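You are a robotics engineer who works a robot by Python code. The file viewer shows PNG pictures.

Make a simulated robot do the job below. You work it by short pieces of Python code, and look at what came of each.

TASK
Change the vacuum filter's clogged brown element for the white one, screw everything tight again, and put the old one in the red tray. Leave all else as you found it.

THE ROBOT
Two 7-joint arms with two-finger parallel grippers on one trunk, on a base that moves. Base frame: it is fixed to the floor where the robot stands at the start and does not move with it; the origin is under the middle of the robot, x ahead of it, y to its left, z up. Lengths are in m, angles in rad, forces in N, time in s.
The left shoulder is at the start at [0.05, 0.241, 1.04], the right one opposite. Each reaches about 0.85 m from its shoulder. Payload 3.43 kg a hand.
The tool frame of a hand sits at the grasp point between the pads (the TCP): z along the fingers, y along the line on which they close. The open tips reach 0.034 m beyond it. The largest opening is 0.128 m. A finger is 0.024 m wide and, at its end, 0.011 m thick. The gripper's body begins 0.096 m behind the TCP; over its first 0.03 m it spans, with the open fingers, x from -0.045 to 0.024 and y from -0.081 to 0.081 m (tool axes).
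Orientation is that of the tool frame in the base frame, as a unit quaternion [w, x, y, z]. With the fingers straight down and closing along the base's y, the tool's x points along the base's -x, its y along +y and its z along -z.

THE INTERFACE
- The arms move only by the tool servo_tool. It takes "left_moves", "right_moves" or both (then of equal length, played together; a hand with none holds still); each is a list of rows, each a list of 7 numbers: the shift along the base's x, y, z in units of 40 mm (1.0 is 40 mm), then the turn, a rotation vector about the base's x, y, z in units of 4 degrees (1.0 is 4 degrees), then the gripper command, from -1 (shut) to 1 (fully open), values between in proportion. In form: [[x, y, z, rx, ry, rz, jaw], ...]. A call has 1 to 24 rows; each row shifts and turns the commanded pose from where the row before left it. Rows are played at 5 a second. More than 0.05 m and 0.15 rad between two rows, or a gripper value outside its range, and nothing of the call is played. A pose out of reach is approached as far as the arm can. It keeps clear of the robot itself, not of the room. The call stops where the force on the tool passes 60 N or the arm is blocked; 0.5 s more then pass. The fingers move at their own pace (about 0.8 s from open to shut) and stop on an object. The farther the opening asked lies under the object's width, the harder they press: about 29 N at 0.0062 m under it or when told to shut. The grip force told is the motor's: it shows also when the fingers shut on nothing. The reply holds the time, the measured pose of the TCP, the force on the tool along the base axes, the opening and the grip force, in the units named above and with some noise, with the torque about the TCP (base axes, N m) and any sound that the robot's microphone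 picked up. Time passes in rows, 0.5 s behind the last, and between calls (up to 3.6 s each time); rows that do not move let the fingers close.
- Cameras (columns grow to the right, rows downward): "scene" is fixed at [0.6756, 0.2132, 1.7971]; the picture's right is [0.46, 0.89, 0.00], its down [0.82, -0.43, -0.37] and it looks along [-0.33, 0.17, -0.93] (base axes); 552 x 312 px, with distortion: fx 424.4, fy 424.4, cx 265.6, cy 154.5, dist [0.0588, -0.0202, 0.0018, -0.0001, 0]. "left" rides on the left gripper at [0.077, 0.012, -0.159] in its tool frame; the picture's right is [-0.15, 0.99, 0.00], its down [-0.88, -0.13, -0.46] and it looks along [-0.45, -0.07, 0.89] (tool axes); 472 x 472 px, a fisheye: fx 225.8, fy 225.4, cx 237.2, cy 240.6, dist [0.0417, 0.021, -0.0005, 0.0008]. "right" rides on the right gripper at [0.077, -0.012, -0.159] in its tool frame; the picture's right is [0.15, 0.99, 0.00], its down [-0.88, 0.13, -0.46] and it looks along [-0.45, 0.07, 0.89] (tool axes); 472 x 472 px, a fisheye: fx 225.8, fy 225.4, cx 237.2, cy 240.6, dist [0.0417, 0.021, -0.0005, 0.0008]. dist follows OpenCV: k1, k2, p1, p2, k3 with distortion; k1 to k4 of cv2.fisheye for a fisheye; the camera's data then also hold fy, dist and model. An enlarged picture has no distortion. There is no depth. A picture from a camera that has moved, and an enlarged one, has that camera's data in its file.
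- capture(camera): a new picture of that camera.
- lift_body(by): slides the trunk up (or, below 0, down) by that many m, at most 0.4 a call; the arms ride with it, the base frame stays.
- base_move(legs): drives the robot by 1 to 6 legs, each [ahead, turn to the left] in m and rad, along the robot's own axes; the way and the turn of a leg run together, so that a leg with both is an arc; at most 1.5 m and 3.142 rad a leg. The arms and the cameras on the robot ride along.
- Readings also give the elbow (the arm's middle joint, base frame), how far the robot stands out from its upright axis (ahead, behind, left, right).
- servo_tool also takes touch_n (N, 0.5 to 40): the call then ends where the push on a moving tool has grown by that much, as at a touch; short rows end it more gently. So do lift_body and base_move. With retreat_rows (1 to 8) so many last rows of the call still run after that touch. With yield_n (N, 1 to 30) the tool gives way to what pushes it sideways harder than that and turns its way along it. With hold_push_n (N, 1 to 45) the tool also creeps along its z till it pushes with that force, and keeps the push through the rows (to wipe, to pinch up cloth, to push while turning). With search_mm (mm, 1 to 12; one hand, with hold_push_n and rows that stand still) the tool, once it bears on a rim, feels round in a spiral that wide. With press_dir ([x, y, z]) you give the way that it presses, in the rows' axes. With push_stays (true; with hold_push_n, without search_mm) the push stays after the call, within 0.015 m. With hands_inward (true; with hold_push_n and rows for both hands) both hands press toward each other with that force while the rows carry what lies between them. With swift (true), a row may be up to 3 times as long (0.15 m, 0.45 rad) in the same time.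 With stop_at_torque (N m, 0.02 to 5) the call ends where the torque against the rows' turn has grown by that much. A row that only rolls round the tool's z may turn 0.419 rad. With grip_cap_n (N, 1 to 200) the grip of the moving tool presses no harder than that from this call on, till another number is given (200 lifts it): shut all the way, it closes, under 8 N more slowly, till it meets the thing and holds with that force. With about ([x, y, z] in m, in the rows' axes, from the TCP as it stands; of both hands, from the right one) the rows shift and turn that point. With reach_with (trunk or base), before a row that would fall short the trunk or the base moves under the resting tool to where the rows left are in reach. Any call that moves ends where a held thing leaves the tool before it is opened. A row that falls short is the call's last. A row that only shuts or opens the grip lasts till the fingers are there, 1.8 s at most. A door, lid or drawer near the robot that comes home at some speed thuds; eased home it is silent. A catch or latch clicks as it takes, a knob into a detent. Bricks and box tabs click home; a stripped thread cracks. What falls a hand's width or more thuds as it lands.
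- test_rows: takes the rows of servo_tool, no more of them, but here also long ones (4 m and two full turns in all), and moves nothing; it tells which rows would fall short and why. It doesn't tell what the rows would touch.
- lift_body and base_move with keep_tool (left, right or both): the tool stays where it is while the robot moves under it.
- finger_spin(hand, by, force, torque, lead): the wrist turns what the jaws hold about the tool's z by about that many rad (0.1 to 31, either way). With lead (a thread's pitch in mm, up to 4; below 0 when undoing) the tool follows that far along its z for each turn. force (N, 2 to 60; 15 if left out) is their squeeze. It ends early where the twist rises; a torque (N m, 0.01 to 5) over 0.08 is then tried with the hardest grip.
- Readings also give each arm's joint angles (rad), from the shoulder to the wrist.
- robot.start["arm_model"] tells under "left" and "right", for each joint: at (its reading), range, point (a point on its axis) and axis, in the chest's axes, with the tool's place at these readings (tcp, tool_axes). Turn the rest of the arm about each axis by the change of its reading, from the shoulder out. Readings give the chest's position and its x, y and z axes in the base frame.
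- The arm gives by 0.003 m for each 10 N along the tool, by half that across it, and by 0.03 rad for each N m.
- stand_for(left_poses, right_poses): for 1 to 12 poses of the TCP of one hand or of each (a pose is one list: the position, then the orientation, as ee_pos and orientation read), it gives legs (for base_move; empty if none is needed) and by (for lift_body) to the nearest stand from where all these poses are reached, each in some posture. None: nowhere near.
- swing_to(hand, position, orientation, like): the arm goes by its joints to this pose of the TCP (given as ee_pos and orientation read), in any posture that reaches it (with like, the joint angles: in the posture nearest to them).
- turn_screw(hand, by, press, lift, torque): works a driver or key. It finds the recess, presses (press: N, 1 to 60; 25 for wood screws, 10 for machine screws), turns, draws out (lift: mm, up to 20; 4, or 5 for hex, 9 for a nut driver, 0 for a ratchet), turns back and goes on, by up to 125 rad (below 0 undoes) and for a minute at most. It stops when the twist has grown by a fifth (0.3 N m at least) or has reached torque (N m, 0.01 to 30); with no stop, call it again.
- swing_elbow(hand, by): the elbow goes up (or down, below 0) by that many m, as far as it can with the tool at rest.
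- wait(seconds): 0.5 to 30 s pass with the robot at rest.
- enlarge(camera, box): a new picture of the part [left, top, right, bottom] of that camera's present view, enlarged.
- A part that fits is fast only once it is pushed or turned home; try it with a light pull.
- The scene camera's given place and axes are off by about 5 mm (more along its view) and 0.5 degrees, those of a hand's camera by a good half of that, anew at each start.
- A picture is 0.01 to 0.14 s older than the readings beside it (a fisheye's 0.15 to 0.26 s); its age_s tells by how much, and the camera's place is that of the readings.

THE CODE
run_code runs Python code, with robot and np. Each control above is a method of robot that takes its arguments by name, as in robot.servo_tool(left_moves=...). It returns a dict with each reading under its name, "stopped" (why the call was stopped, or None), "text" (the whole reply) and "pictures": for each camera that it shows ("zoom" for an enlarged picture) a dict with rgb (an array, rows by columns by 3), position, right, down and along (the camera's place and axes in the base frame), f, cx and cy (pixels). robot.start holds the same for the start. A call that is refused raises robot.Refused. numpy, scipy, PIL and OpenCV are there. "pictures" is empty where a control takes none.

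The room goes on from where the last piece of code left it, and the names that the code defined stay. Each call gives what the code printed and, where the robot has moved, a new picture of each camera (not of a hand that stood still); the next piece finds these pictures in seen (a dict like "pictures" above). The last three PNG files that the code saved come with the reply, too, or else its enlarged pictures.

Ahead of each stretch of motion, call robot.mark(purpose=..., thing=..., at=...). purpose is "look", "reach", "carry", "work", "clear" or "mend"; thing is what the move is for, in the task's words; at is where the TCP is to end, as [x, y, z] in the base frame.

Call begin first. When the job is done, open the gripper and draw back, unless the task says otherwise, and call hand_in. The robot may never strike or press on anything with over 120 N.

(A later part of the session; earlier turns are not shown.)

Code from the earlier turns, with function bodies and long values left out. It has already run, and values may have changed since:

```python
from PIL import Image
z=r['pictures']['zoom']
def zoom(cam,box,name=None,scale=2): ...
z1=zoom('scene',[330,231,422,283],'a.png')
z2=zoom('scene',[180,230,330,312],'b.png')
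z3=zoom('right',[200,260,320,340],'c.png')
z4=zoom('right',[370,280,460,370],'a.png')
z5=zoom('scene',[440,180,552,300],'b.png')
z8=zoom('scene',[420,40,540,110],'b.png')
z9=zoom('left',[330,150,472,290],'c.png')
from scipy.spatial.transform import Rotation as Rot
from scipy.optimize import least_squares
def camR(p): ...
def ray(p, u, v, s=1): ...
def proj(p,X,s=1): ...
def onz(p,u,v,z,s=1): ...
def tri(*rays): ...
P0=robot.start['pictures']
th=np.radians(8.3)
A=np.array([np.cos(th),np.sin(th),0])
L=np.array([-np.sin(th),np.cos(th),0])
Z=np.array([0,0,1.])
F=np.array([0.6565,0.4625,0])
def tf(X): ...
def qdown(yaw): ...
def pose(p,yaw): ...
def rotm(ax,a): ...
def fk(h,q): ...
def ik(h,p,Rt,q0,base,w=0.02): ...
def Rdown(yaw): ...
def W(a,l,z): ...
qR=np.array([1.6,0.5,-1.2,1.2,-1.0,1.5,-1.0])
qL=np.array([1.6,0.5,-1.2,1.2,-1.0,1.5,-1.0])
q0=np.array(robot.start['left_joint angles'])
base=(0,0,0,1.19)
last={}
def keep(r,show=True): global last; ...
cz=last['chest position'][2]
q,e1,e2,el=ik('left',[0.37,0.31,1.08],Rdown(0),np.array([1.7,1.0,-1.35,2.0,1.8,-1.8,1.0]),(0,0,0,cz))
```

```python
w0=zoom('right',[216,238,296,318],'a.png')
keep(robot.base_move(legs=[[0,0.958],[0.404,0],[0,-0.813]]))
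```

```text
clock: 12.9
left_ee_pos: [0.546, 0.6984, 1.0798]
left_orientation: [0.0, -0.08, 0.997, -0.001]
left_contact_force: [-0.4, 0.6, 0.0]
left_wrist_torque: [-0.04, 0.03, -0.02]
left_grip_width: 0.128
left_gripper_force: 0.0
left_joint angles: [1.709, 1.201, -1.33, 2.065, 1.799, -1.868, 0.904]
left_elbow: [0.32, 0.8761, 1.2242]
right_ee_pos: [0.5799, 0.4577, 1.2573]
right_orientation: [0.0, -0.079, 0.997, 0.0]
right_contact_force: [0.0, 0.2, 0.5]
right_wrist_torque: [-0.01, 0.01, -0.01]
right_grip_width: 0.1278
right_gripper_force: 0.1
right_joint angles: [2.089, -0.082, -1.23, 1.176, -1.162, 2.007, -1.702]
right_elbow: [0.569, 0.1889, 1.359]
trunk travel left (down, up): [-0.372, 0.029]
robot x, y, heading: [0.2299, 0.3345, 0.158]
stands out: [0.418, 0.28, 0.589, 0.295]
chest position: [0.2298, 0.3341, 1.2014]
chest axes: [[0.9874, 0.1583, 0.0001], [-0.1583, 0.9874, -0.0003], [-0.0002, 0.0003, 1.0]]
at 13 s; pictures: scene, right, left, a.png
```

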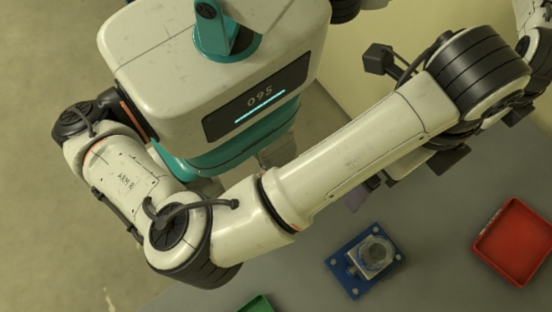

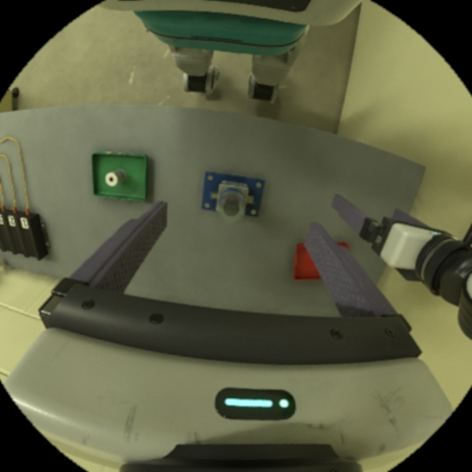

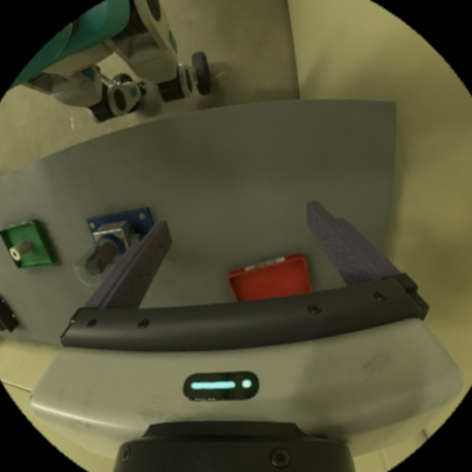

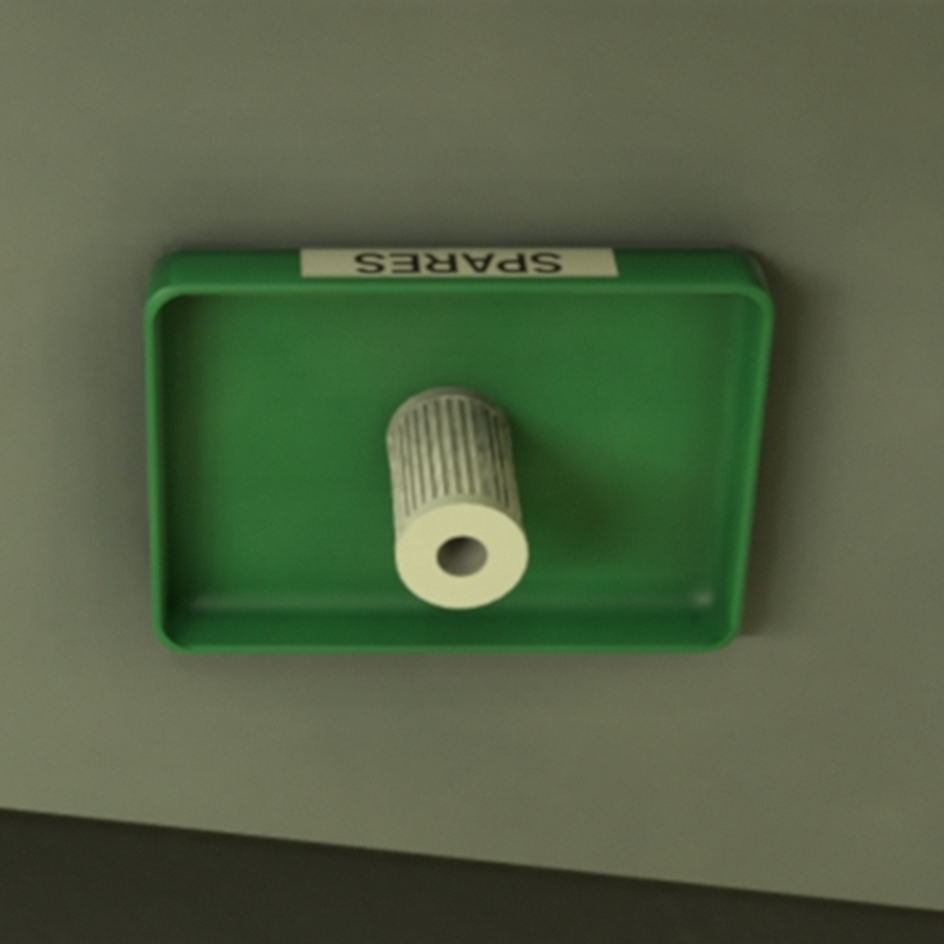

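```python
fr1=zoom('right',[196,160,272,236],'a.png')
fl1=zoom('left',[68,198,160,290],'b.png')
w1=zoom('right',[83,138,161,216],'c.png')
```

```text
at 13 s; pictures: a.png, b.png, c.png
```

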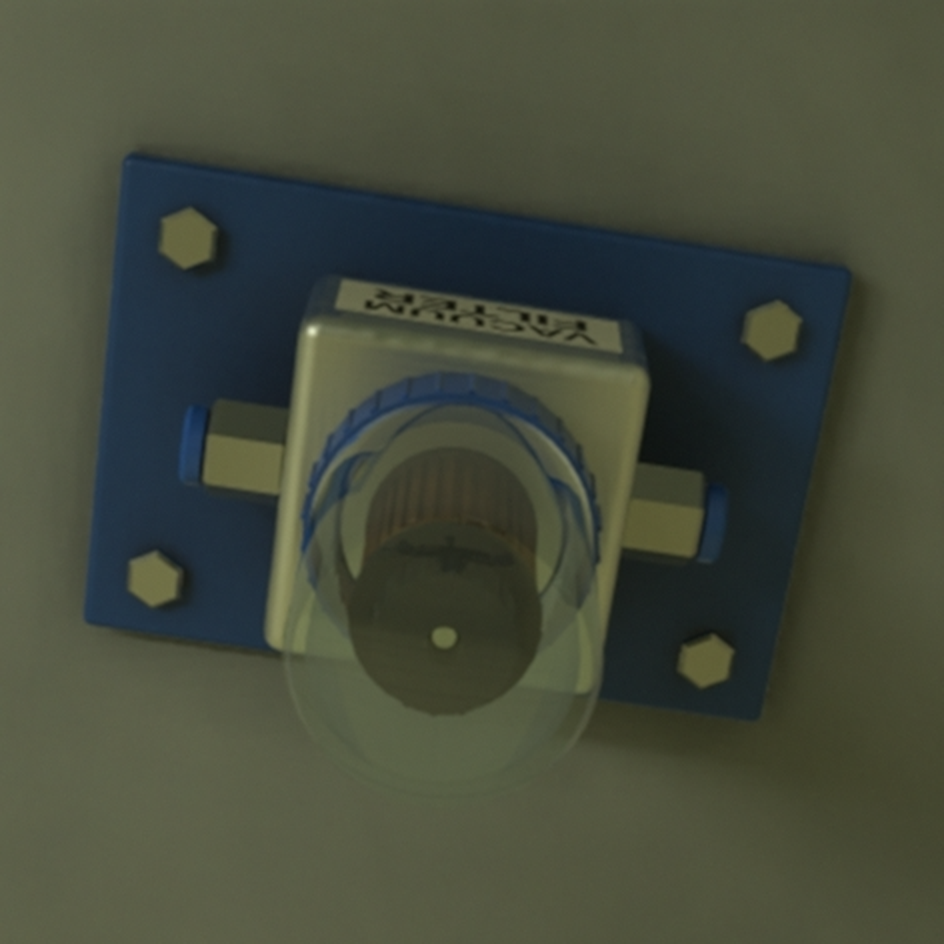

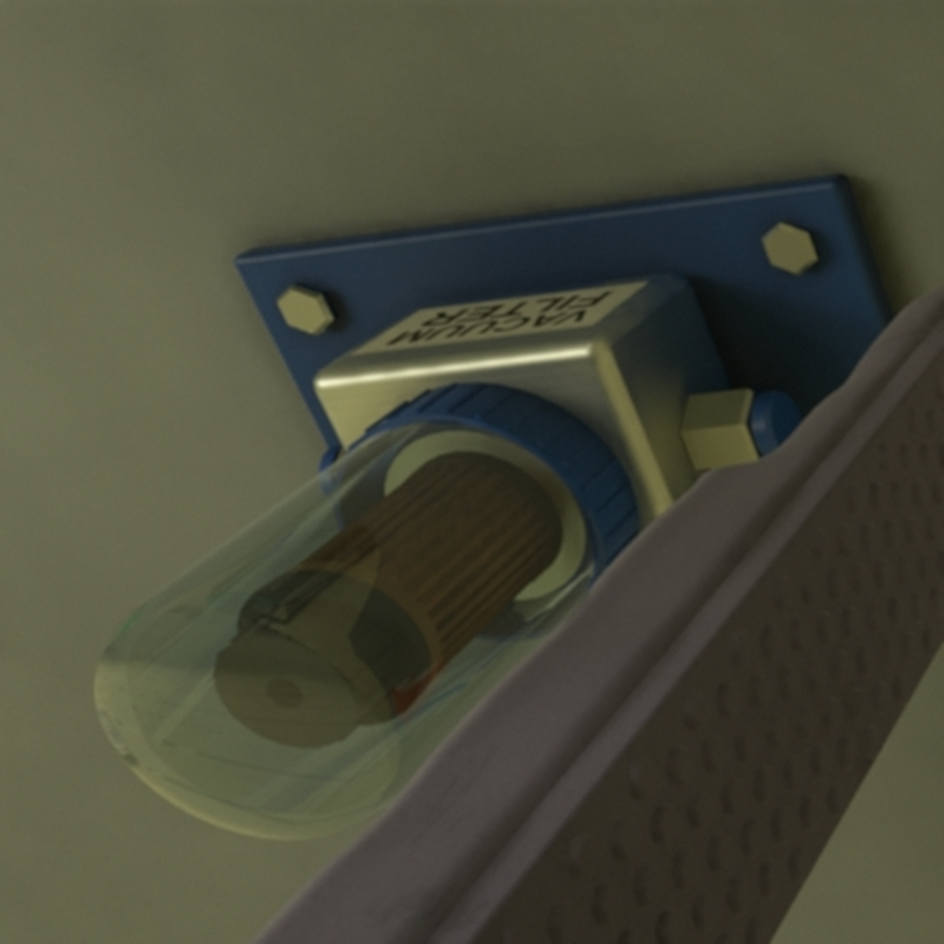

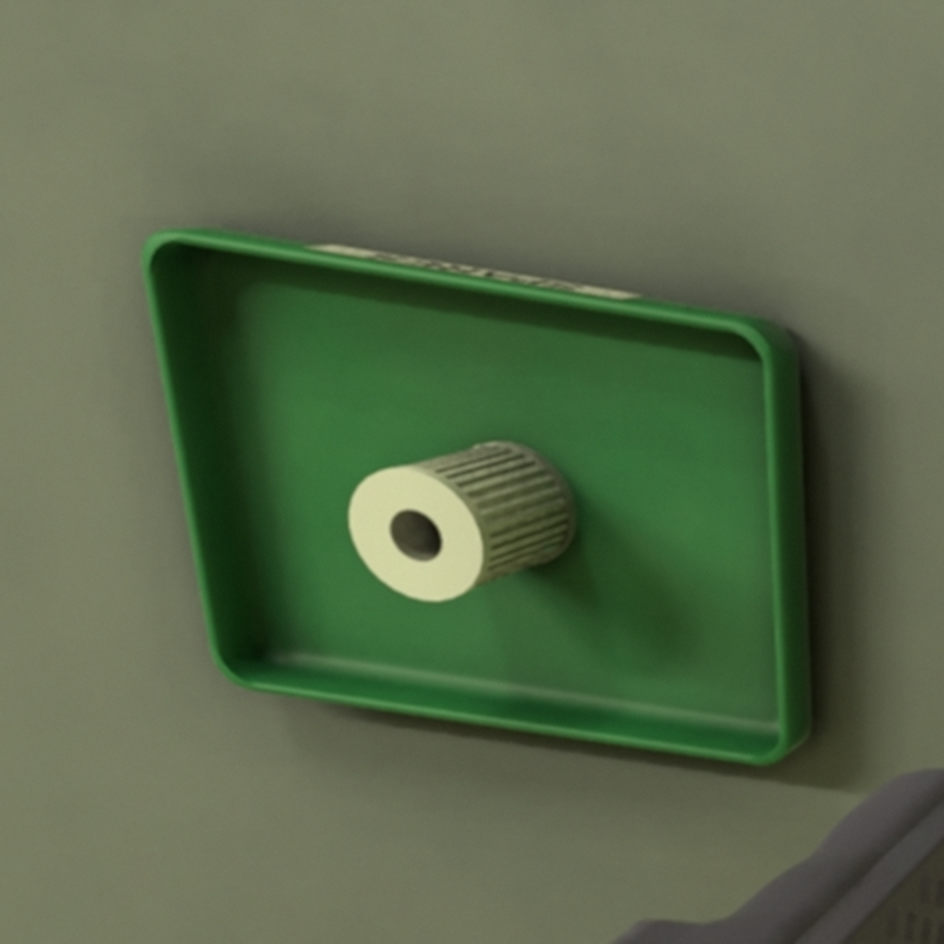

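```python
w2=zoom('left',[0,212,66,278],'a.png')
rl1=zoom('left',[220,225,320,325],'b.png')
fs1=zoom('scene',[315,216,420,304],'c.png')
```

```text
at 13 s; pictures: a.png, b.png, c.png
```

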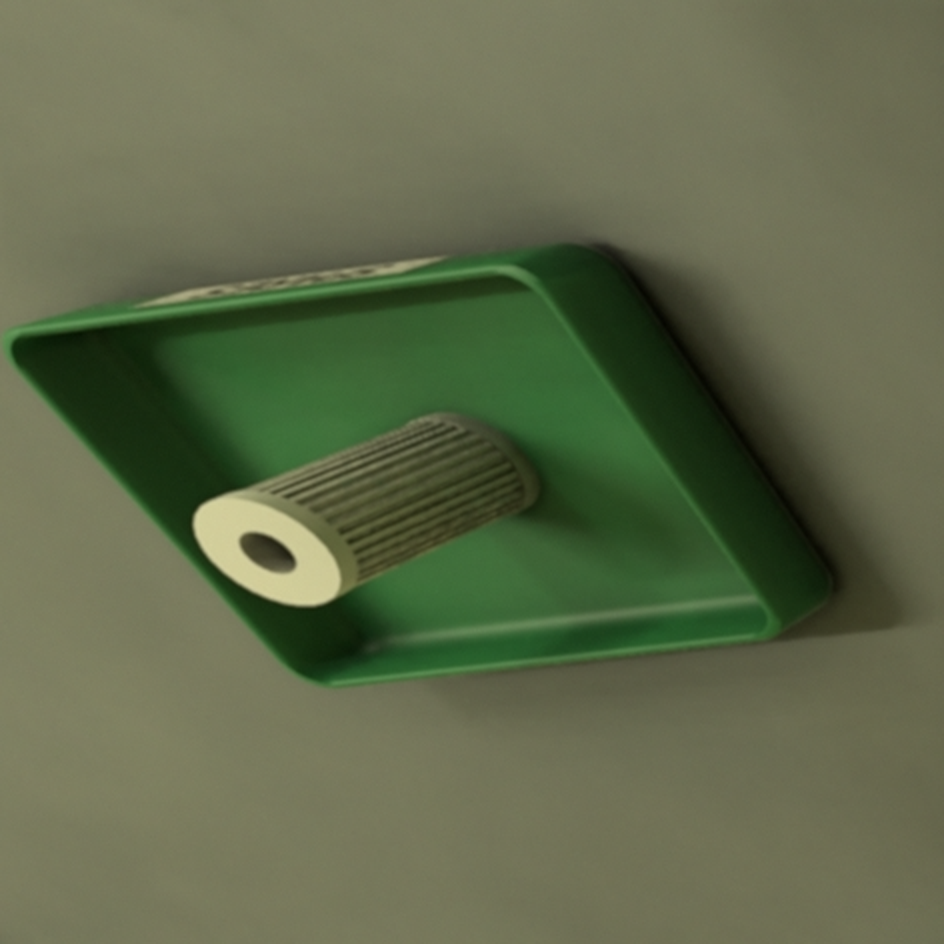

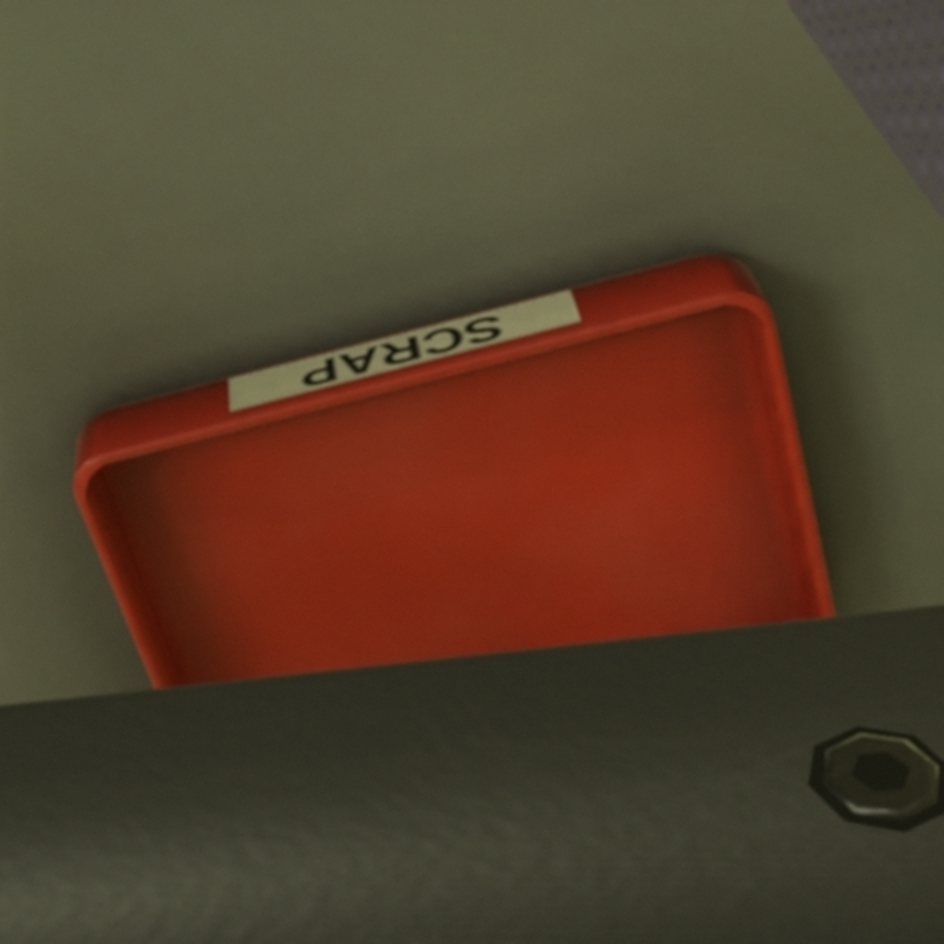

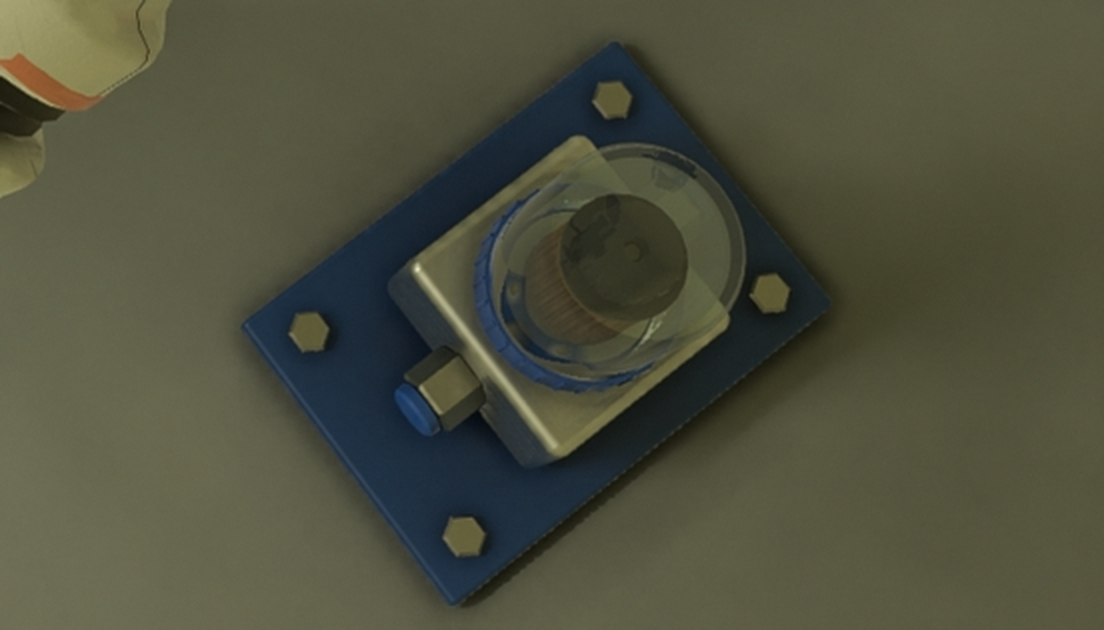

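```python
def Rq(q): return Rot.from_quat([q[1],q[2],q[3],q[0]]).as_matrix()
def zoom(cam,box,name=None,scale=2):
    r=robot.enlarge(camera=cam,box=[int(round(b)) for b in box])
    z=dict(r['pictures']['zoom']); z['cam']=cam
    z['Rt']=np.eye(3) if cam=='scene' else Rq(last[cam+'_orientation'])
    if cam!='scene': z['tcp']=np.array(last[cam+'_ee_pos'])
    if name:
        im=Image.fromarray(z['rgb']); im=im.resize((im.width*scale,im.height*scale),Image.LANCZOS); im.save(name)
    return z
def tag(p,cam,yaw=0):
    p['cam']=cam; p['Rt']=np.eye(3) if cam=='scene' else Rdown(yaw)
for p in (z,z1,z2,z5,z8,fs1): tag(p,'scene')
for p in (z3,z4,w0): tag(p,'right',0)
tag(z9,'left',0)
for p in (fr1,w1): tag(p,'right',0.158)
for p in (fl1,w2,rl1): tag(p,'left',0.16)
OBS=[]
def ob(p,s=2,**k):
    for n,(u,v) in k.items(): OBS.append((p,n,u,v,s))
ob(fs1,b1=(612,100),b2=(309,331),b3=(464,536),b4=(770,293))
ob(z1,stud=(585,244)); ob(z8,tc=(533,276)); ob(z9,tc=(767,444))
ob(fr1,b1=(772,330),b2=(188,237),b3=(154,578),b4=(706,660),stud=(444,637),v1=(341,281),v2=(333,309),v3=(617,320),v4=(623,353))
ob(fl1,b1=(790,249),b2=(305,310),stud=(283,692),v1=(415,311),v2=(354,353),v3=(648,281),v4=(591,328))
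ob(w0,wh=(461,555),s1=(301,250),s2=(302,277),s3=(611,249),s4=(618,276))
ob(z3,s1=(327,420),s2=(330,448),s3=(585,419),s4=(592,448))
ob(w1,wh=(416,534)); ob(w2,wh=(267,552))
ob(rl1,k1=(228,379),k2=(230,411),k3=(571,290),k4=(581,320))
ob(z4,k1=(373,408),k2=(393,431),k3=(529,391),k4=(553,414))
CAMS=['scene','left','right']
CORR={c:np.zeros(6) for c in CAMS}
def cray(p,u,v,s=2,c=None):
    c=CORR[p['cam']] if c is None else c
    o,d=ray(p,u,v,s); return o+p['Rt']@c[:3], Rot.from_rotvec(p['Rt']@c[3:]).apply(d)
def cpic(p):
    c=CORR[p['cam']]; R=Rot.from_rotvec(p['Rt']@c[3:]); q=dict(p)
    q['position']=p['position']+p['Rt']@c[:3]
    for k in ('right','down','along'): q[k]=R.apply(p[k])
    return q
def bundle(extra=None):
    names=sorted({o[1] for o in OBS if sum(1 for b in OBS if b[1]==o[1])>1})
    obs=[o for o in OBS if o[1] in names]
    X0=[tri(*[ray(p,u,v,s) for p,m,u,v,s in obs if m==n])[0] for n in names]
    pics=[];
    for o in obs:
        if not any(o[0] is p for p in pics): pics.append(o[0])
    pi=[[i for i,p in enumerate(pics) if p is o[0]][0] for o in obs]
    O=np.array([ray(p,u,v,s)[0] for p,n,u,v,s in obs]);D=np.array([ray(p,u,v,s)[1] for p,n,u,v,s in obs])
    RT=np.array([o[0]['Rt'] for o in obs]);ci=[CAMS.index(o[0]['cam']) for o in obs];ni=[names.index(o[1]) for o in obs]
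    sig=np.array([[.005,.005,.008,.007,.007,.007],[.002]*3+[.004]*3,[.002]*3+[.004]*3])
    ps=np.array([[1e-5]*3 if p['cam']=='scene' else [0.0005]*3 for p in pics])
    N=len(names)
    def f(x):
        C=x[:18].reshape(3,6);X=x[18:18+3*N].reshape(-1,3);E=x[18+3*N:].reshape(-1,3)
        o=O+np.einsum('nij,nj->ni',RT,C[ci,:3])+E[pi]; w=np.einsum('nij,nj->ni',RT,C[ci,3:]); d=D+np.cross(w,D)
        v=X[ni]-o; v/=np.linalg.norm(v,axis=1)[:,None]
        ex=extra(dict(zip(names,X)),dict(zip(CAMS,C))) if extra else []
        return np.r_[(np.cross(v,d)/0.0007).ravel(),(C/sig).ravel(),(E/ps).ravel(),ex]
    s=least_squares(f,np.r_[np.zeros(18),np.ravel(X0),np.zeros(3*len(pics))],x_scale=1e-3)
    cov=np.linalg.inv(s.jac.T@s.jac);sd=np.sqrt(np.diag(cov))
    for i,c in enumerate(CAMS): CORR[c]=s.x[6*i:6*i+6]; print(c,CORR[c],sd[6*i:6*i+6])
    print('rms',np.sqrt(np.mean(s.fun[:3*len(obs)]**2)*1.5))
    PT={n:s.x[18+3*i:21+3*i] for i,n in enumerate(names)}
    for i,n in enumerate(names): print(n,PT[n],sd[18+3*i:21+3*i])
    return PT
PT=bundle()
print('bolts mid',np.mean([PT[k] for k in ('b1','b2','b3','b4')],0))
```

```text
scene [-0.003   0.0042  0.0019  0.0001 -0.0032  0.0031] [0.0035 0.0034 0.0051 0.0038 0.0039 0.0048]
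left [ 0.0006  0.0004 -0.0012  0.0009  0.0013 -0.0055] [0.0016 0.0018 0.0016 0.0026 0.0032 0.0025]
right [-0.0008 -0.0015  0.0014 -0.0012  0.0028  0.0024] [0.0016 0.0017 0.0016 0.0024 0.0028 0.0021]
rms 0.37087436053758954
b1 [0.6111 0.5225 0.866 ] [0.002  0.0018 0.0029]
b2 [0.6289 0.404  0.8656] [0.002  0.0021 0.0027]
b3 [0.6996 0.4144 0.8675] [0.0023 0.0021 0.0038]
b4 [0.6821 0.533  0.8666] [0.0022 0.0021 0.0041]
k1 [0.7191 0.7173 0.8637] [0.0026 0.0019 0.0031]
k2 [0.7195 0.7173 0.8762] [0.0026 0.0019 0.003 ]
k3 [0.6934 0.7926 0.8643] [0.0028 0.0021 0.0035]
k4 [0.6934 0.7923 0.8773] [0.0028 0.0021 0.0034]
s1 [0.6265 0.117  0.8654] [0.004  0.0023 0.0046]
s2 [0.6271 0.1175 0.8771] [0.0039 0.0023 0.0044]
s3 [0.6146 0.1957 0.8653] [0.0038 0.0026 0.0046]
s4 [0.6145 0.1957 0.8783] [0.0037 0.0026 0.0044]
stud [0.655  0.4677 0.982 ] [0.0019 0.0019 0.0022]
tc [0.3797 0.979  0.8549] [0.0027 0.005  0.0045]
v1 [0.626  0.4354 0.8727] [0.002  0.002  0.0027]
v2 [0.6266 0.4352 0.8954] [0.002  0.002  0.0026]
v3 [0.6174 0.4909 0.8719] [0.002  0.0019 0.0028]
v4 [0.6177 0.4911 0.8987] [0.002  0.0019 0.0027]
wh [0.6844 0.1664 0.9069] [0.0021 0.0022 0.0019]
bolts mid [0.6554 0.4685 0.8664]
at 13 s; pictures: none, as the robot has not moved
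```

```python
tr1=zoom('right',[125,180,203,258],'a.png')
tr2=zoom('right',[280,195,358,273],'b.png')
tr0=zoom('right',[40,110,430,400],'c.png')
```

```text
at 13 s; pictures: a.png, b.png, c.png
```

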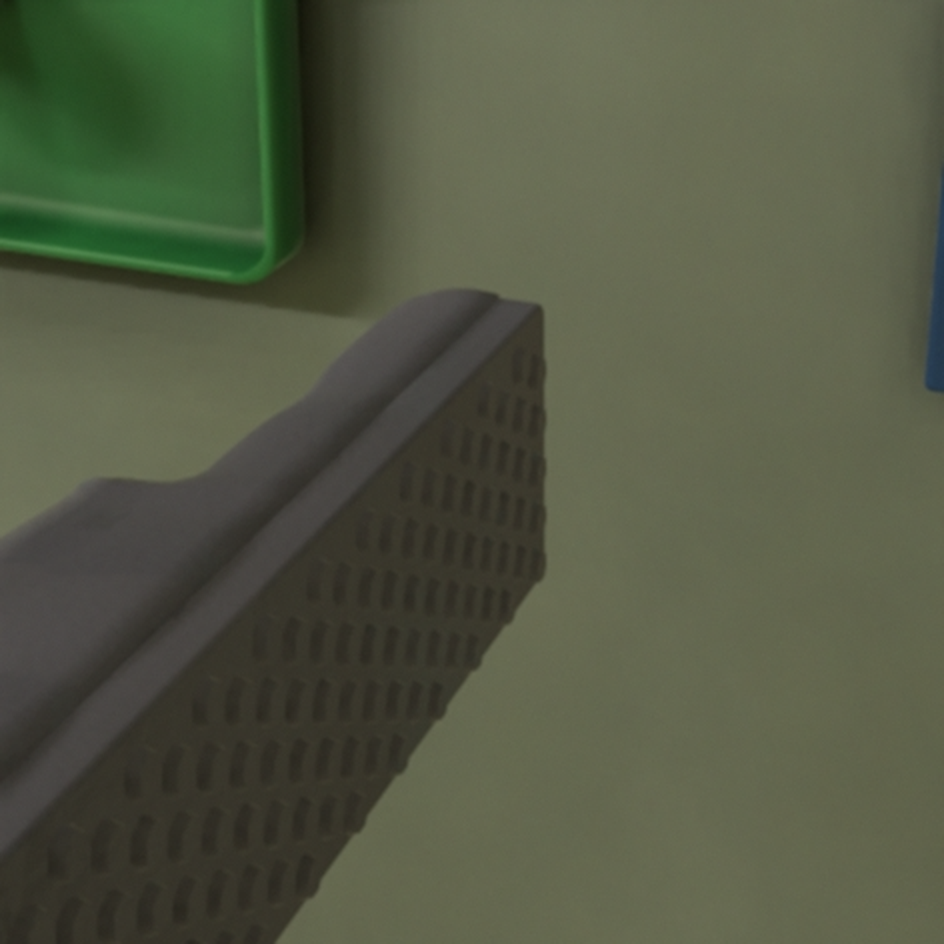

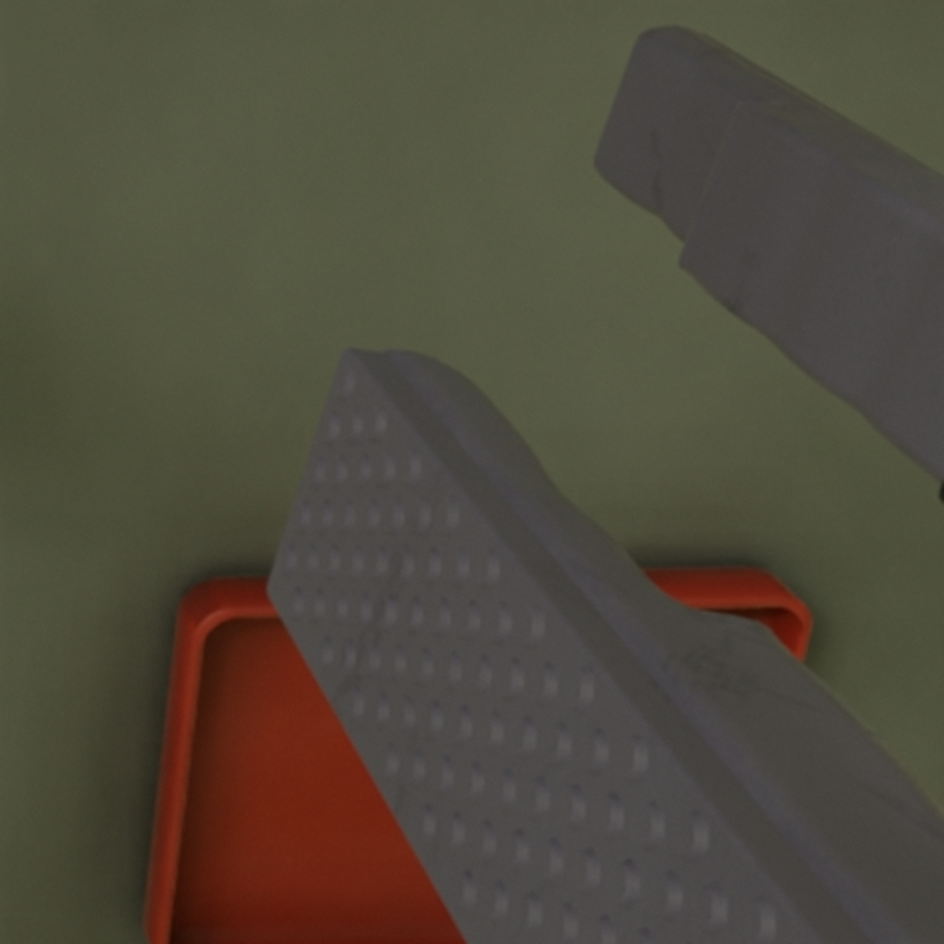

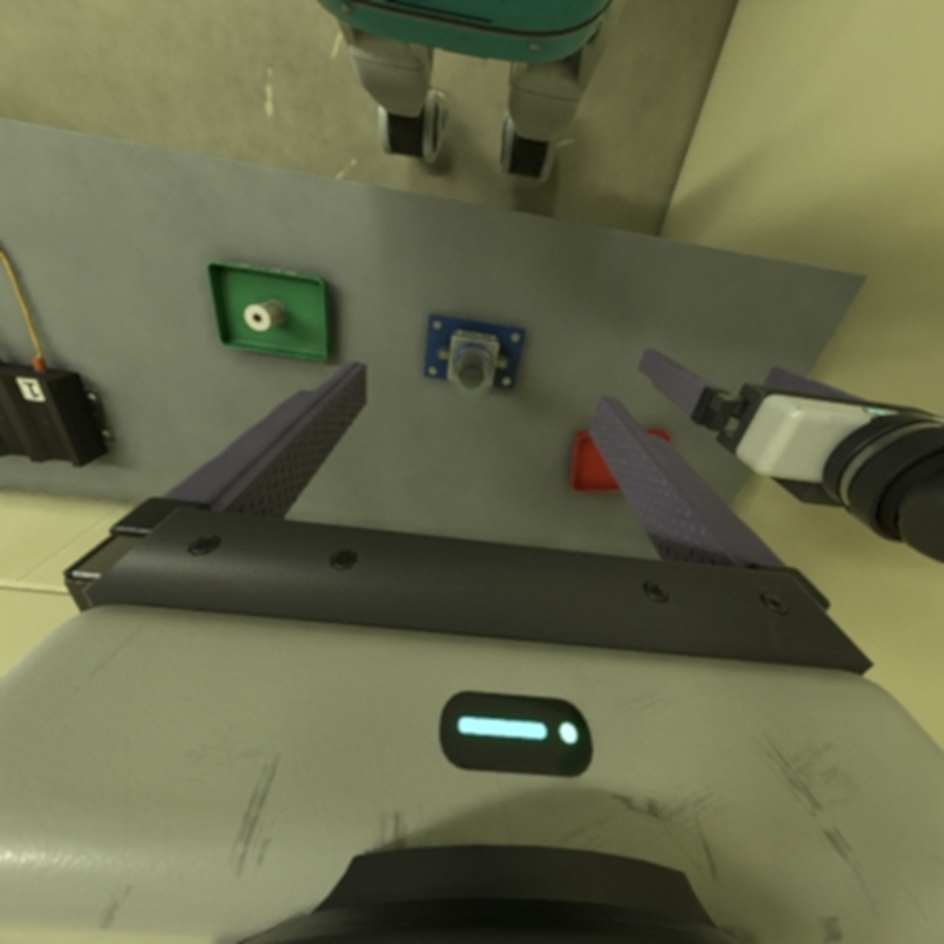

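```python
tl1=zoom('left',[128,194,206,272],'a.png')
tl2=zoom('left',[280,176,358,254],'b.png')
def intool(p,u,v,zt_,s=2,corr=False):
    o,d=cray(p,u,v,s) if corr else ray(p,u,v,s)
    o=p['Rt'].T@(o-p['tcp']);d=p['Rt'].T@d
    return o+d*(zt_-o[2])/d[2]
for p,u,v in [(tr1,542,305),(tr1,543,577),(tr2,346,348),(tr2,267,592)]:
    print(intool(p,u,v,0.034),intool(p,u,v,0.034,corr=True),p['Rt'].T@(p['position']-p['tcp']))
for p in (fr1,w1,tr1,tr2,tr0): print(p['position'],p['along'],p['f'],p['cx'],p['cy'])
print(robot.capture(camera='right').keys())
```

```text
[ 0.0082 -0.0658  0.034 ] [ 0.0087 -0.0668  0.034 ] [ 0.0762 -0.0119 -0.1584]
[-0.0166 -0.0656  0.034 ] [-0.0159 -0.0667  0.034 ] [ 0.0762 -0.0119 -0.1584]
[0.0087 0.0693 0.034 ] [0.0087 0.0672 0.034 ] [ 0.0762 -0.0119 -0.1584]
[-0.0158  0.0694  0.034 ] [-0.0155  0.0672  0.034 ] [ 0.0762 -0.0119 -0.1584]
[0.5065 0.4339 1.4157] [ 0.4346  0.139  -0.8898] 1330.7 256.0 499.2
[0.5065 0.4339 1.4157] [ 0.4346  0.139  -0.8898] 953.6 805.9 558.6
[0.5065 0.4339 1.4157] [ 0.4346  0.139  -0.8898] 1195.6 654.4 363.0
[0.5065 0.4339 1.4157] [ 0.4346  0.139  -0.8898] 1182.6 -226.9 274.9
[0.5065 0.4339 1.4157] [ 0.4346  0.139  -0.8898] 177.9 240.1 213.2
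dict_keys(['stopped', 'text', 'taken', 'pictures'])
at 13 s; pictures: a.png, b.png
```

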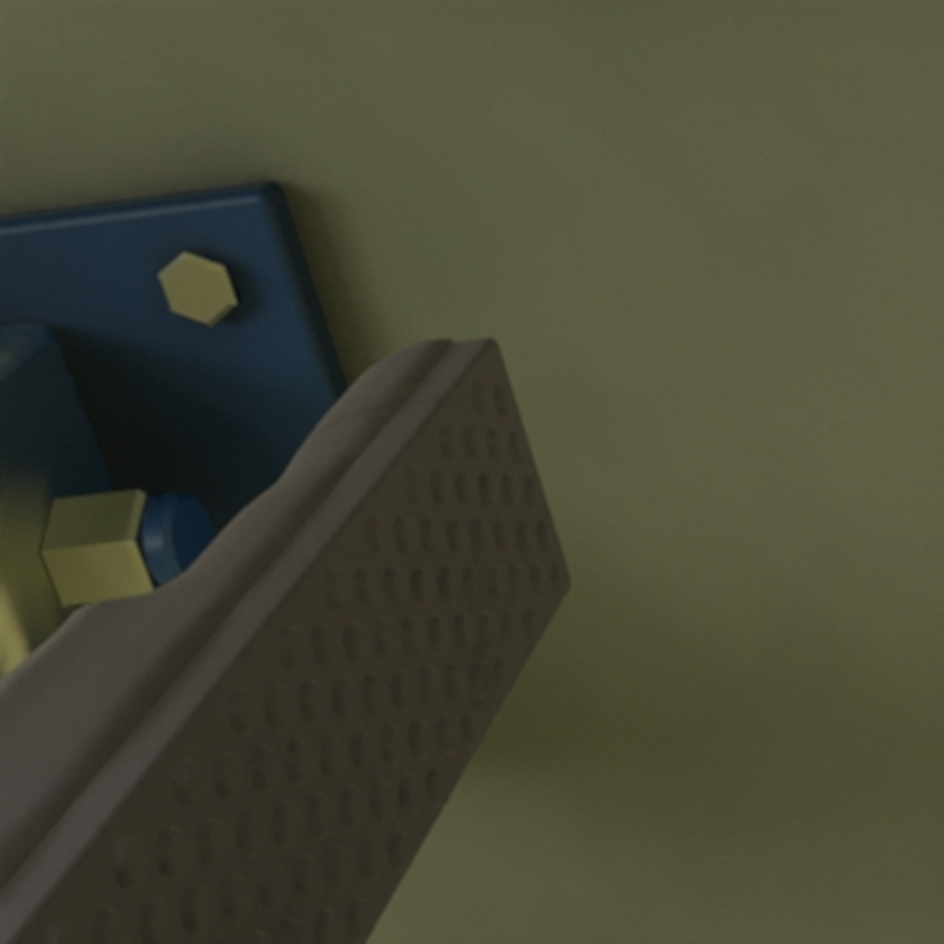

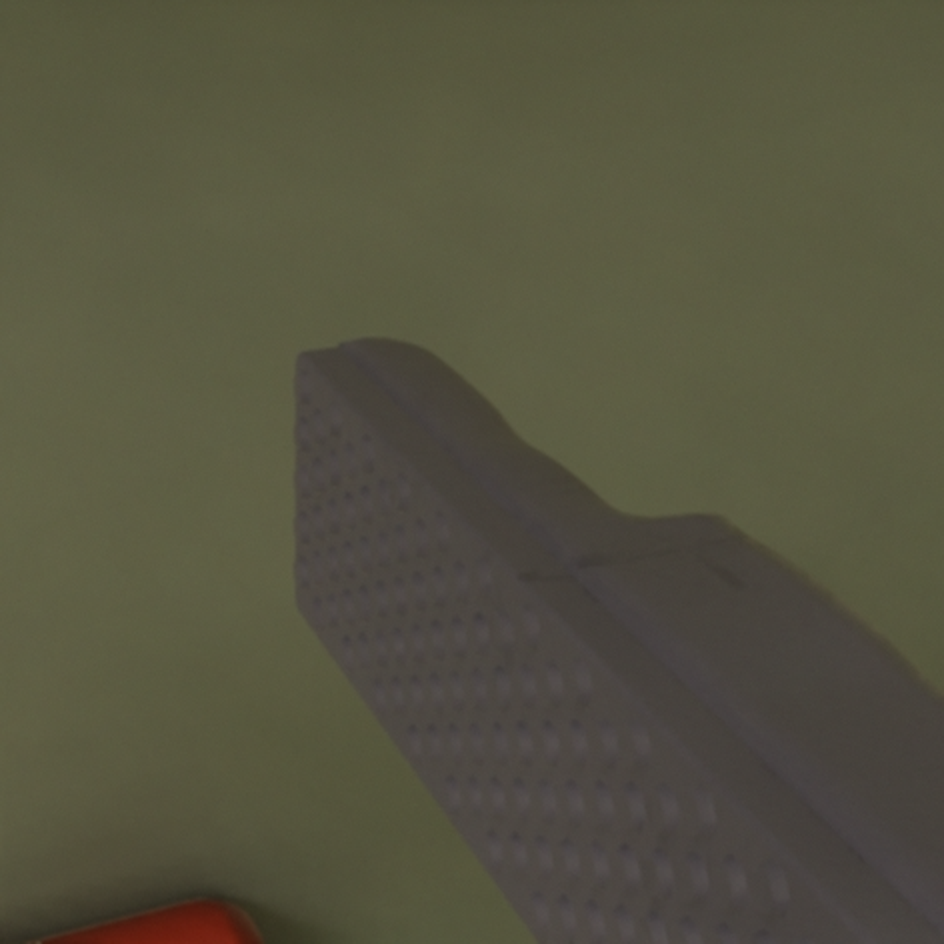

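```python
NOM={'right':np.array([0.077,-0.012,-0.159]),'left':np.array([0.077,0.012,-0.159])}
PADS=[(tr1,542,305,1,-1),(tr1,543,577,-1,-1),(tr2,346,348,1,1),(tr2,267,592,-1,1),(tl1,494,338,1,-1),(tl1,571,585,-1,-1),(tl2,297,353,1,1),(tl2,297,604,-1,1)]
PADR=[(p['cam'],p['Rt'].T@ray(p,u,v,2)[1],sx,sy) for p,u,v,sx,sy in PADS]
def padres(X,C,show=False):
    out=[];Ps=[]
    for cam,d,sx,sy in PADR:
        o=NOM[cam]+C[cam][:3]; d2=d+np.cross(C[cam][3:],d)
        P=o+d2*(0.026-o[2])/d2[2]; Ps.append([P[0]*sx,P[1]*sy])
        if show: print(cam,P)
    Ps=np.array(Ps)
    return ((Ps-Ps.mean(0))/[0.0015,0.0004]).ravel()
padres(None,CORR,True)
PT=bundle(padres)
padres(None,CORR,True)
from PIL import ImageDraw
def overlay(p,circles,name,s=2,gain=1.5):
    q=cpic(p); im=Image.fromarray(np.clip(p['rgb']*gain,0,255).astype(np.uint8)); im=im.resize((im.width*s,im.height*s),Image.LANCZOS); d=ImageDraw.Draw(im)
    t=np.linspace(0,2*np.pi,61)
    for c,r,col in circles:
        for u,v in proj(q,np.array(c)+r*np.stack([np.cos(t),np.sin(t),0*t],1),s): d.ellipse([u-1,v-1,u+1,v+1],fill=col)
    im.save(name)
cx,cy=PT['stud'][:2]
circ=[([cx,cy,0.899],0.0295,'red'),([cx,cy,0.911],0.0295,'yellow'),([cx,cy,0.99],0.026,'cyan'),([cx,cy,0.981],0.0125,'magenta'),([cx,cy,0.963],0.017,'lime')]
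overlay(fr1,circ,'a.png');overlay(fl1,circ,'b.png');overlay(z1,circ,'c.png')
```

```text
right [ 0.012  -0.0648  0.026 ]
right [-0.0116 -0.0647  0.026 ]
right [0.0121 0.064  0.026 ]
right [-0.0113  0.064   0.026 ]
left [ 0.0128 -0.0624  0.026 ]
left [-0.0102 -0.0623  0.026 ]
left [0.0129 0.0648 0.026 ]
left [-0.0098  0.0649  0.026 ]
scene [-0.003   0.0042  0.0021  0.0007 -0.0033  0.0031] [0.0034 0.003  0.0048 0.0036 0.0038 0.0048]
left [-0.0002 -0.0012 -0.0025 -0.0013  0.0017 -0.0054] [0.001  0.0005 0.0014 0.0021 0.003  0.0022]
right [-0.0011 -0.001   0.0019 -0.0007  0.002   0.0036] [0.001  0.0006 0.0013 0.0023 0.0025 0.0018]
rms 0.375195059645115
b1 [0.6114 0.5225 0.868 ] [0.0011 0.0008 0.0021]
b2 [0.6291 0.4043 0.8674] [0.0012 0.0011 0.0021]
b3 [0.6996 0.4147 0.8692] [0.0015 0.0011 0.0033]
b4 [0.6821 0.5327 0.8691] [0.0015 0.0012 0.0036]
k1 [0.7205 0.7167 0.8636] [0.0019 0.0008 0.0027]
k2 [0.7209 0.7167 0.8761] [0.0019 0.0008 0.0027]
k3 [0.6951 0.7923 0.8639] [0.0021 0.001  0.0031]
k4 [0.695  0.792  0.8769] [0.0021 0.001  0.003 ]
s1 [0.6274 0.117  0.8649] [0.0036 0.0013 0.0046]
s2 [0.628  0.1175 0.8766] [0.0035 0.0013 0.0044]
s3 [0.6157 0.1958 0.8648] [0.0034 0.0018 0.0045]
s4 [0.6155 0.1958 0.8778] [0.0033 0.0018 0.0043]
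stud [0.655  0.4678 0.9837] [0.0011 0.0008 0.0017]
tc [0.3803 0.978  0.8576] [0.0021 0.0046 0.0041]
v1 [0.6262 0.4356 0.8746] [0.0012 0.001  0.0021]
v2 [0.6268 0.4355 0.8972] [0.0012 0.001  0.002 ]
v3 [0.6177 0.491  0.8738] [0.0012 0.0009 0.0021]
v4 [0.6179 0.4912 0.9006] [0.0011 0.0009 0.002 ]
wh [0.6848 0.1664 0.907 ] [0.0013 0.0012 0.0018]
right [ 0.0117 -0.0643  0.026 ]
right [-0.0118 -0.0642  0.026 ]
right [0.0117 0.0642 0.026 ]
right [-0.0116  0.0642  0.026 ]
left [ 0.0118 -0.064   0.026 ]
left [-0.0114 -0.0639  0.026 ]
left [0.0117 0.064  0.026 ]
left [-0.0112  0.0641  0.026 ]
at 13 s; pictures: a.png, b.png, c.png
```

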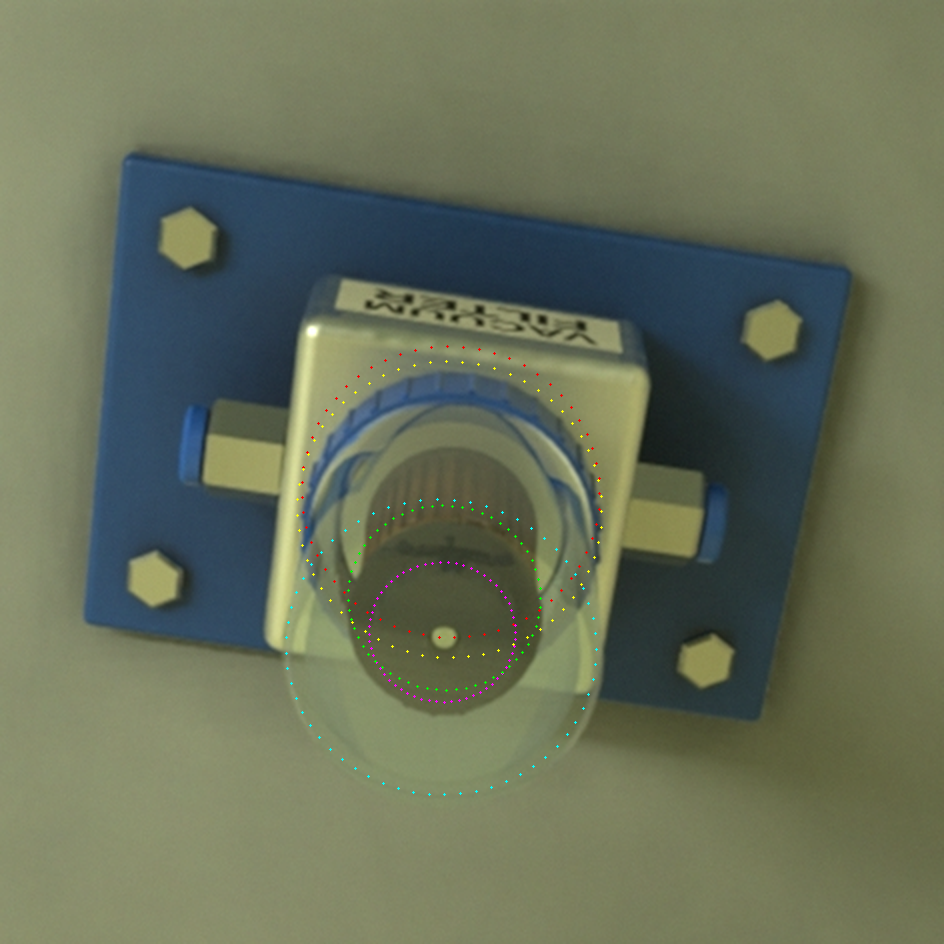

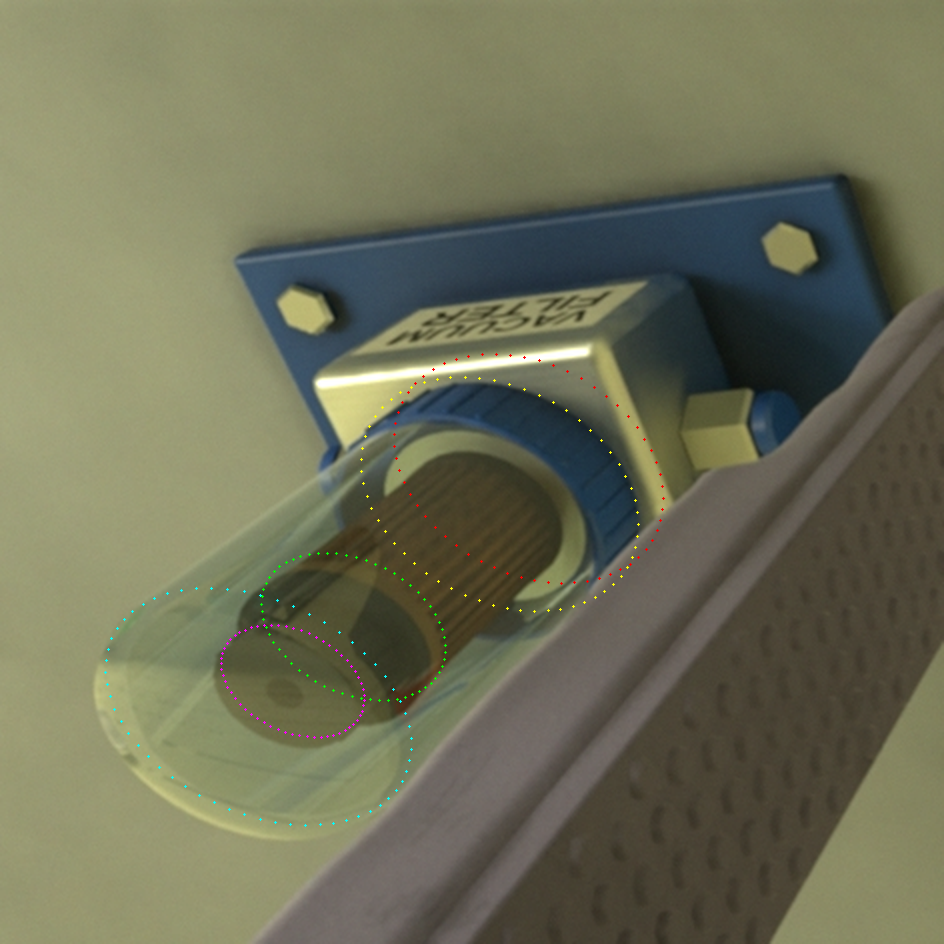

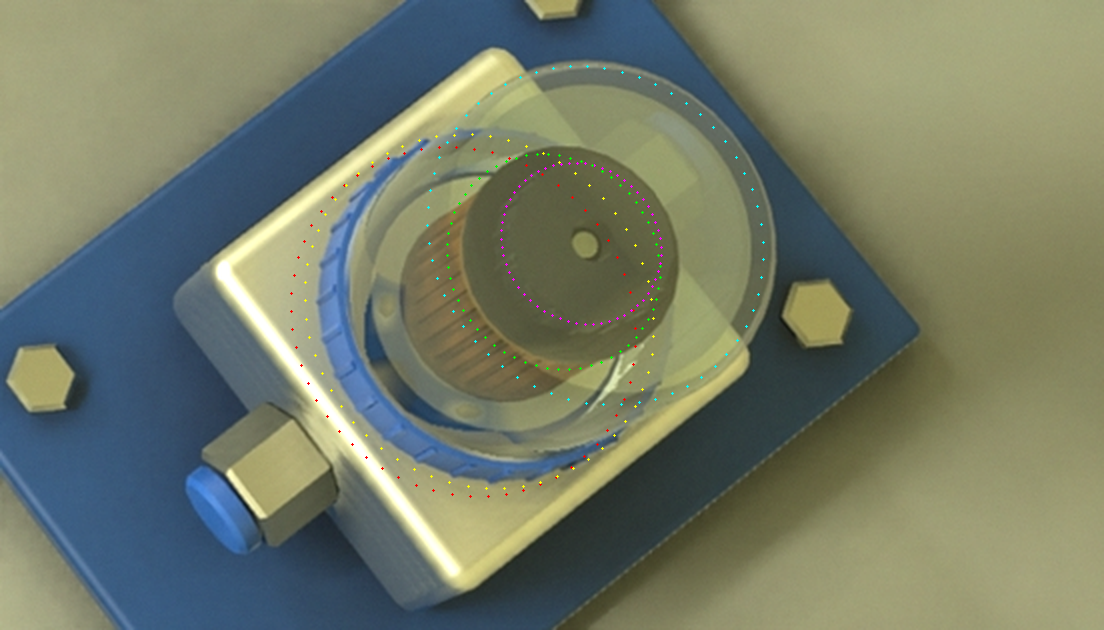

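```python
JAW={'left':1.0,'right':1.0}
def jaw(w): return float(np.clip(w/0.064-1,-1,1))
def cur(h): return np.array(last[h+'_ee_pos']),Rq(last[h+'_orientation'])
def yawof(h): R=cur(h)[1]; return float(np.arctan2(-R[0,1],R[1,1]))
def smooth_path(pts,r=0.03):
    pts=[np.array(p,float) for p in pts]; out=[pts[0]]
    for i in range(1,len(pts)-1):
        a,b,c=pts[i-1],pts[i],pts[i+1]
        la,lc=np.linalg.norm(a-b),np.linalg.norm(c-b)
        p0=b+(a-b)/la*min(r,la/2);p2=b+(c-b)/lc*min(r,lc/2)
        for t in np.linspace(0,1,12): out.append((1-t)**2*p0+2*t*(1-t)*b+t*t*p2)
    out.append(pts[-1]); out=np.array(out)
    s=np.r_[0,np.cumsum(np.linalg.norm(np.diff(out,axis=0),axis=1)+1e-9)]
    return out,s
def plan(h,pts,yaw=None,w=None,step=0.04,n=None,r=0.03,turn=(0,1),jawat=(0,1),p0=None,R1=None):
    p,R=cur(h)
    if p0 is not None: p=np.array(p0,float)
    if np.ndim(pts)==1: pts=[pts]
    P,s=smooth_path([p]+list(pts),r)
    if R1 is None: R1=R if yaw is None else Rdown(yaw)
    rv=Rot.from_matrix(R1@R.T).as_rotvec()
    if n is None: n=int(min(24,max(2,np.ceil(1.35*s[-1]/step),np.ceil(1.35*np.linalg.norm(rv)/(turn[1]-turn[0])/0.14))))
    t=(np.arange(n)+0.5)/n; v=np.minimum(1,np.minimum(t,1-t)/0.25); u=np.r_[0,np.cumsum(v)/v.sum()]
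    X=np.stack([np.interp(u*s[-1],s,P[:,k]) for k in range(3)],1)
    ur=np.clip((u-turn[0])/(turn[1]-turn[0]),0,1); uj=np.clip((u-jawat[0])/(jawat[1]-jawat[0]),0,1)
    j0=JAW[h]; j1=j0 if w is None else jaw(w)
    return [[float(a) for a in np.r_[(X[i+1]-X[i])/0.04,np.degrees(rv)*(ur[i+1]-ur[i])/4,j0+(j1-j0)*uj[i+1]]] for i in range(n)]
def still(h,n,w=None): return [[0.]*6+[JAW[h] if w is None else jaw(w)] for _ in range(n)]
SKIP=('trunk','robot x','stands','chest axes','left_elbow','right_elbow')
def show(r,hs=('left','right')):
    for ln in r['text'].split('\n'):
        if ln.startswith(SKIP): continue
        if any(ln.startswith(o+'_') for o in ('left','right') if o not in hs): continue
        print(ln)
def run(left=None,right=None,**k):
    a={}
    if left is not None and right is not None:
        n=max(len(left),len(right))
        left=left+[[0.]*6+[left[-1][6]]]*(n-len(left)); right=right+[[0.]*6+[right[-1][6]]]*(n-len(right))
    if left is not None: a['left_moves']=left
    if right is not None: a['right_moves']=right
    r=robot.servo_tool(**a,**k); keep(r,False)
    if left is not None: JAW['left']=left[-1][6]
    if right is not None: JAW['right']=right[-1][6]
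    show(r,[h for h in ('left','right') if h+'_moves' in a]); return r
FX=np.array([0.6551,0.4680])
rows=plan('right',[FX[0],FX[1],1.045],yaw=1.2,w=0.085)
t=robot.test_rows(right_moves=rows); print(t['text'])
```

```text
every row is in reach
at 13 s; pictures: scene
```

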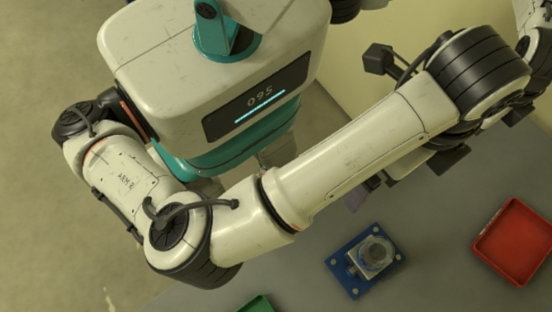

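```python
robot.mark(purpose='reach',thing="vacuum filter's clear bowl",at=[0.655,0.468,0.97])
run(right=rows)
def zat(cam,X,half=40,name=None):
    p=robot.capture(camera=cam)['pictures'][cam]
    u,v=proj(p,X)[0]
    H,Wd=p['rgb'].shape[:2]; hv=half*H/Wd
    u=np.clip(u,half,Wd-half);v=np.clip(v,hv,H-hv)
    return zoom(cam,[u-half,v-hv,u+half,v+hv],name)
fr2=zat('right',[FX[0],FX[1],0.93],62,'a.png')
```

```text
clock: 15.4
right_ee_pos: [0.656, 0.468, 1.042]
right_orientation: [-0.001, -0.565, 0.825, -0.003]
right_contact_force: [-0.9, -0.2, 0.0]
right_wrist_torque: [0.0, -0.05, 0.02]
right_grip_width: 0.086
right_gripper_force: 0.0
right_joint angles: [1.78, -0.002, -1.588, 1.326, -1.365, 1.611, -2.854]
right joints allow a turn about the tool's z of: [6.109, -0.175]
chest position: [0.2293, 0.3331, 1.1991]
at 15 s; pictures: scene, right, a.png
```

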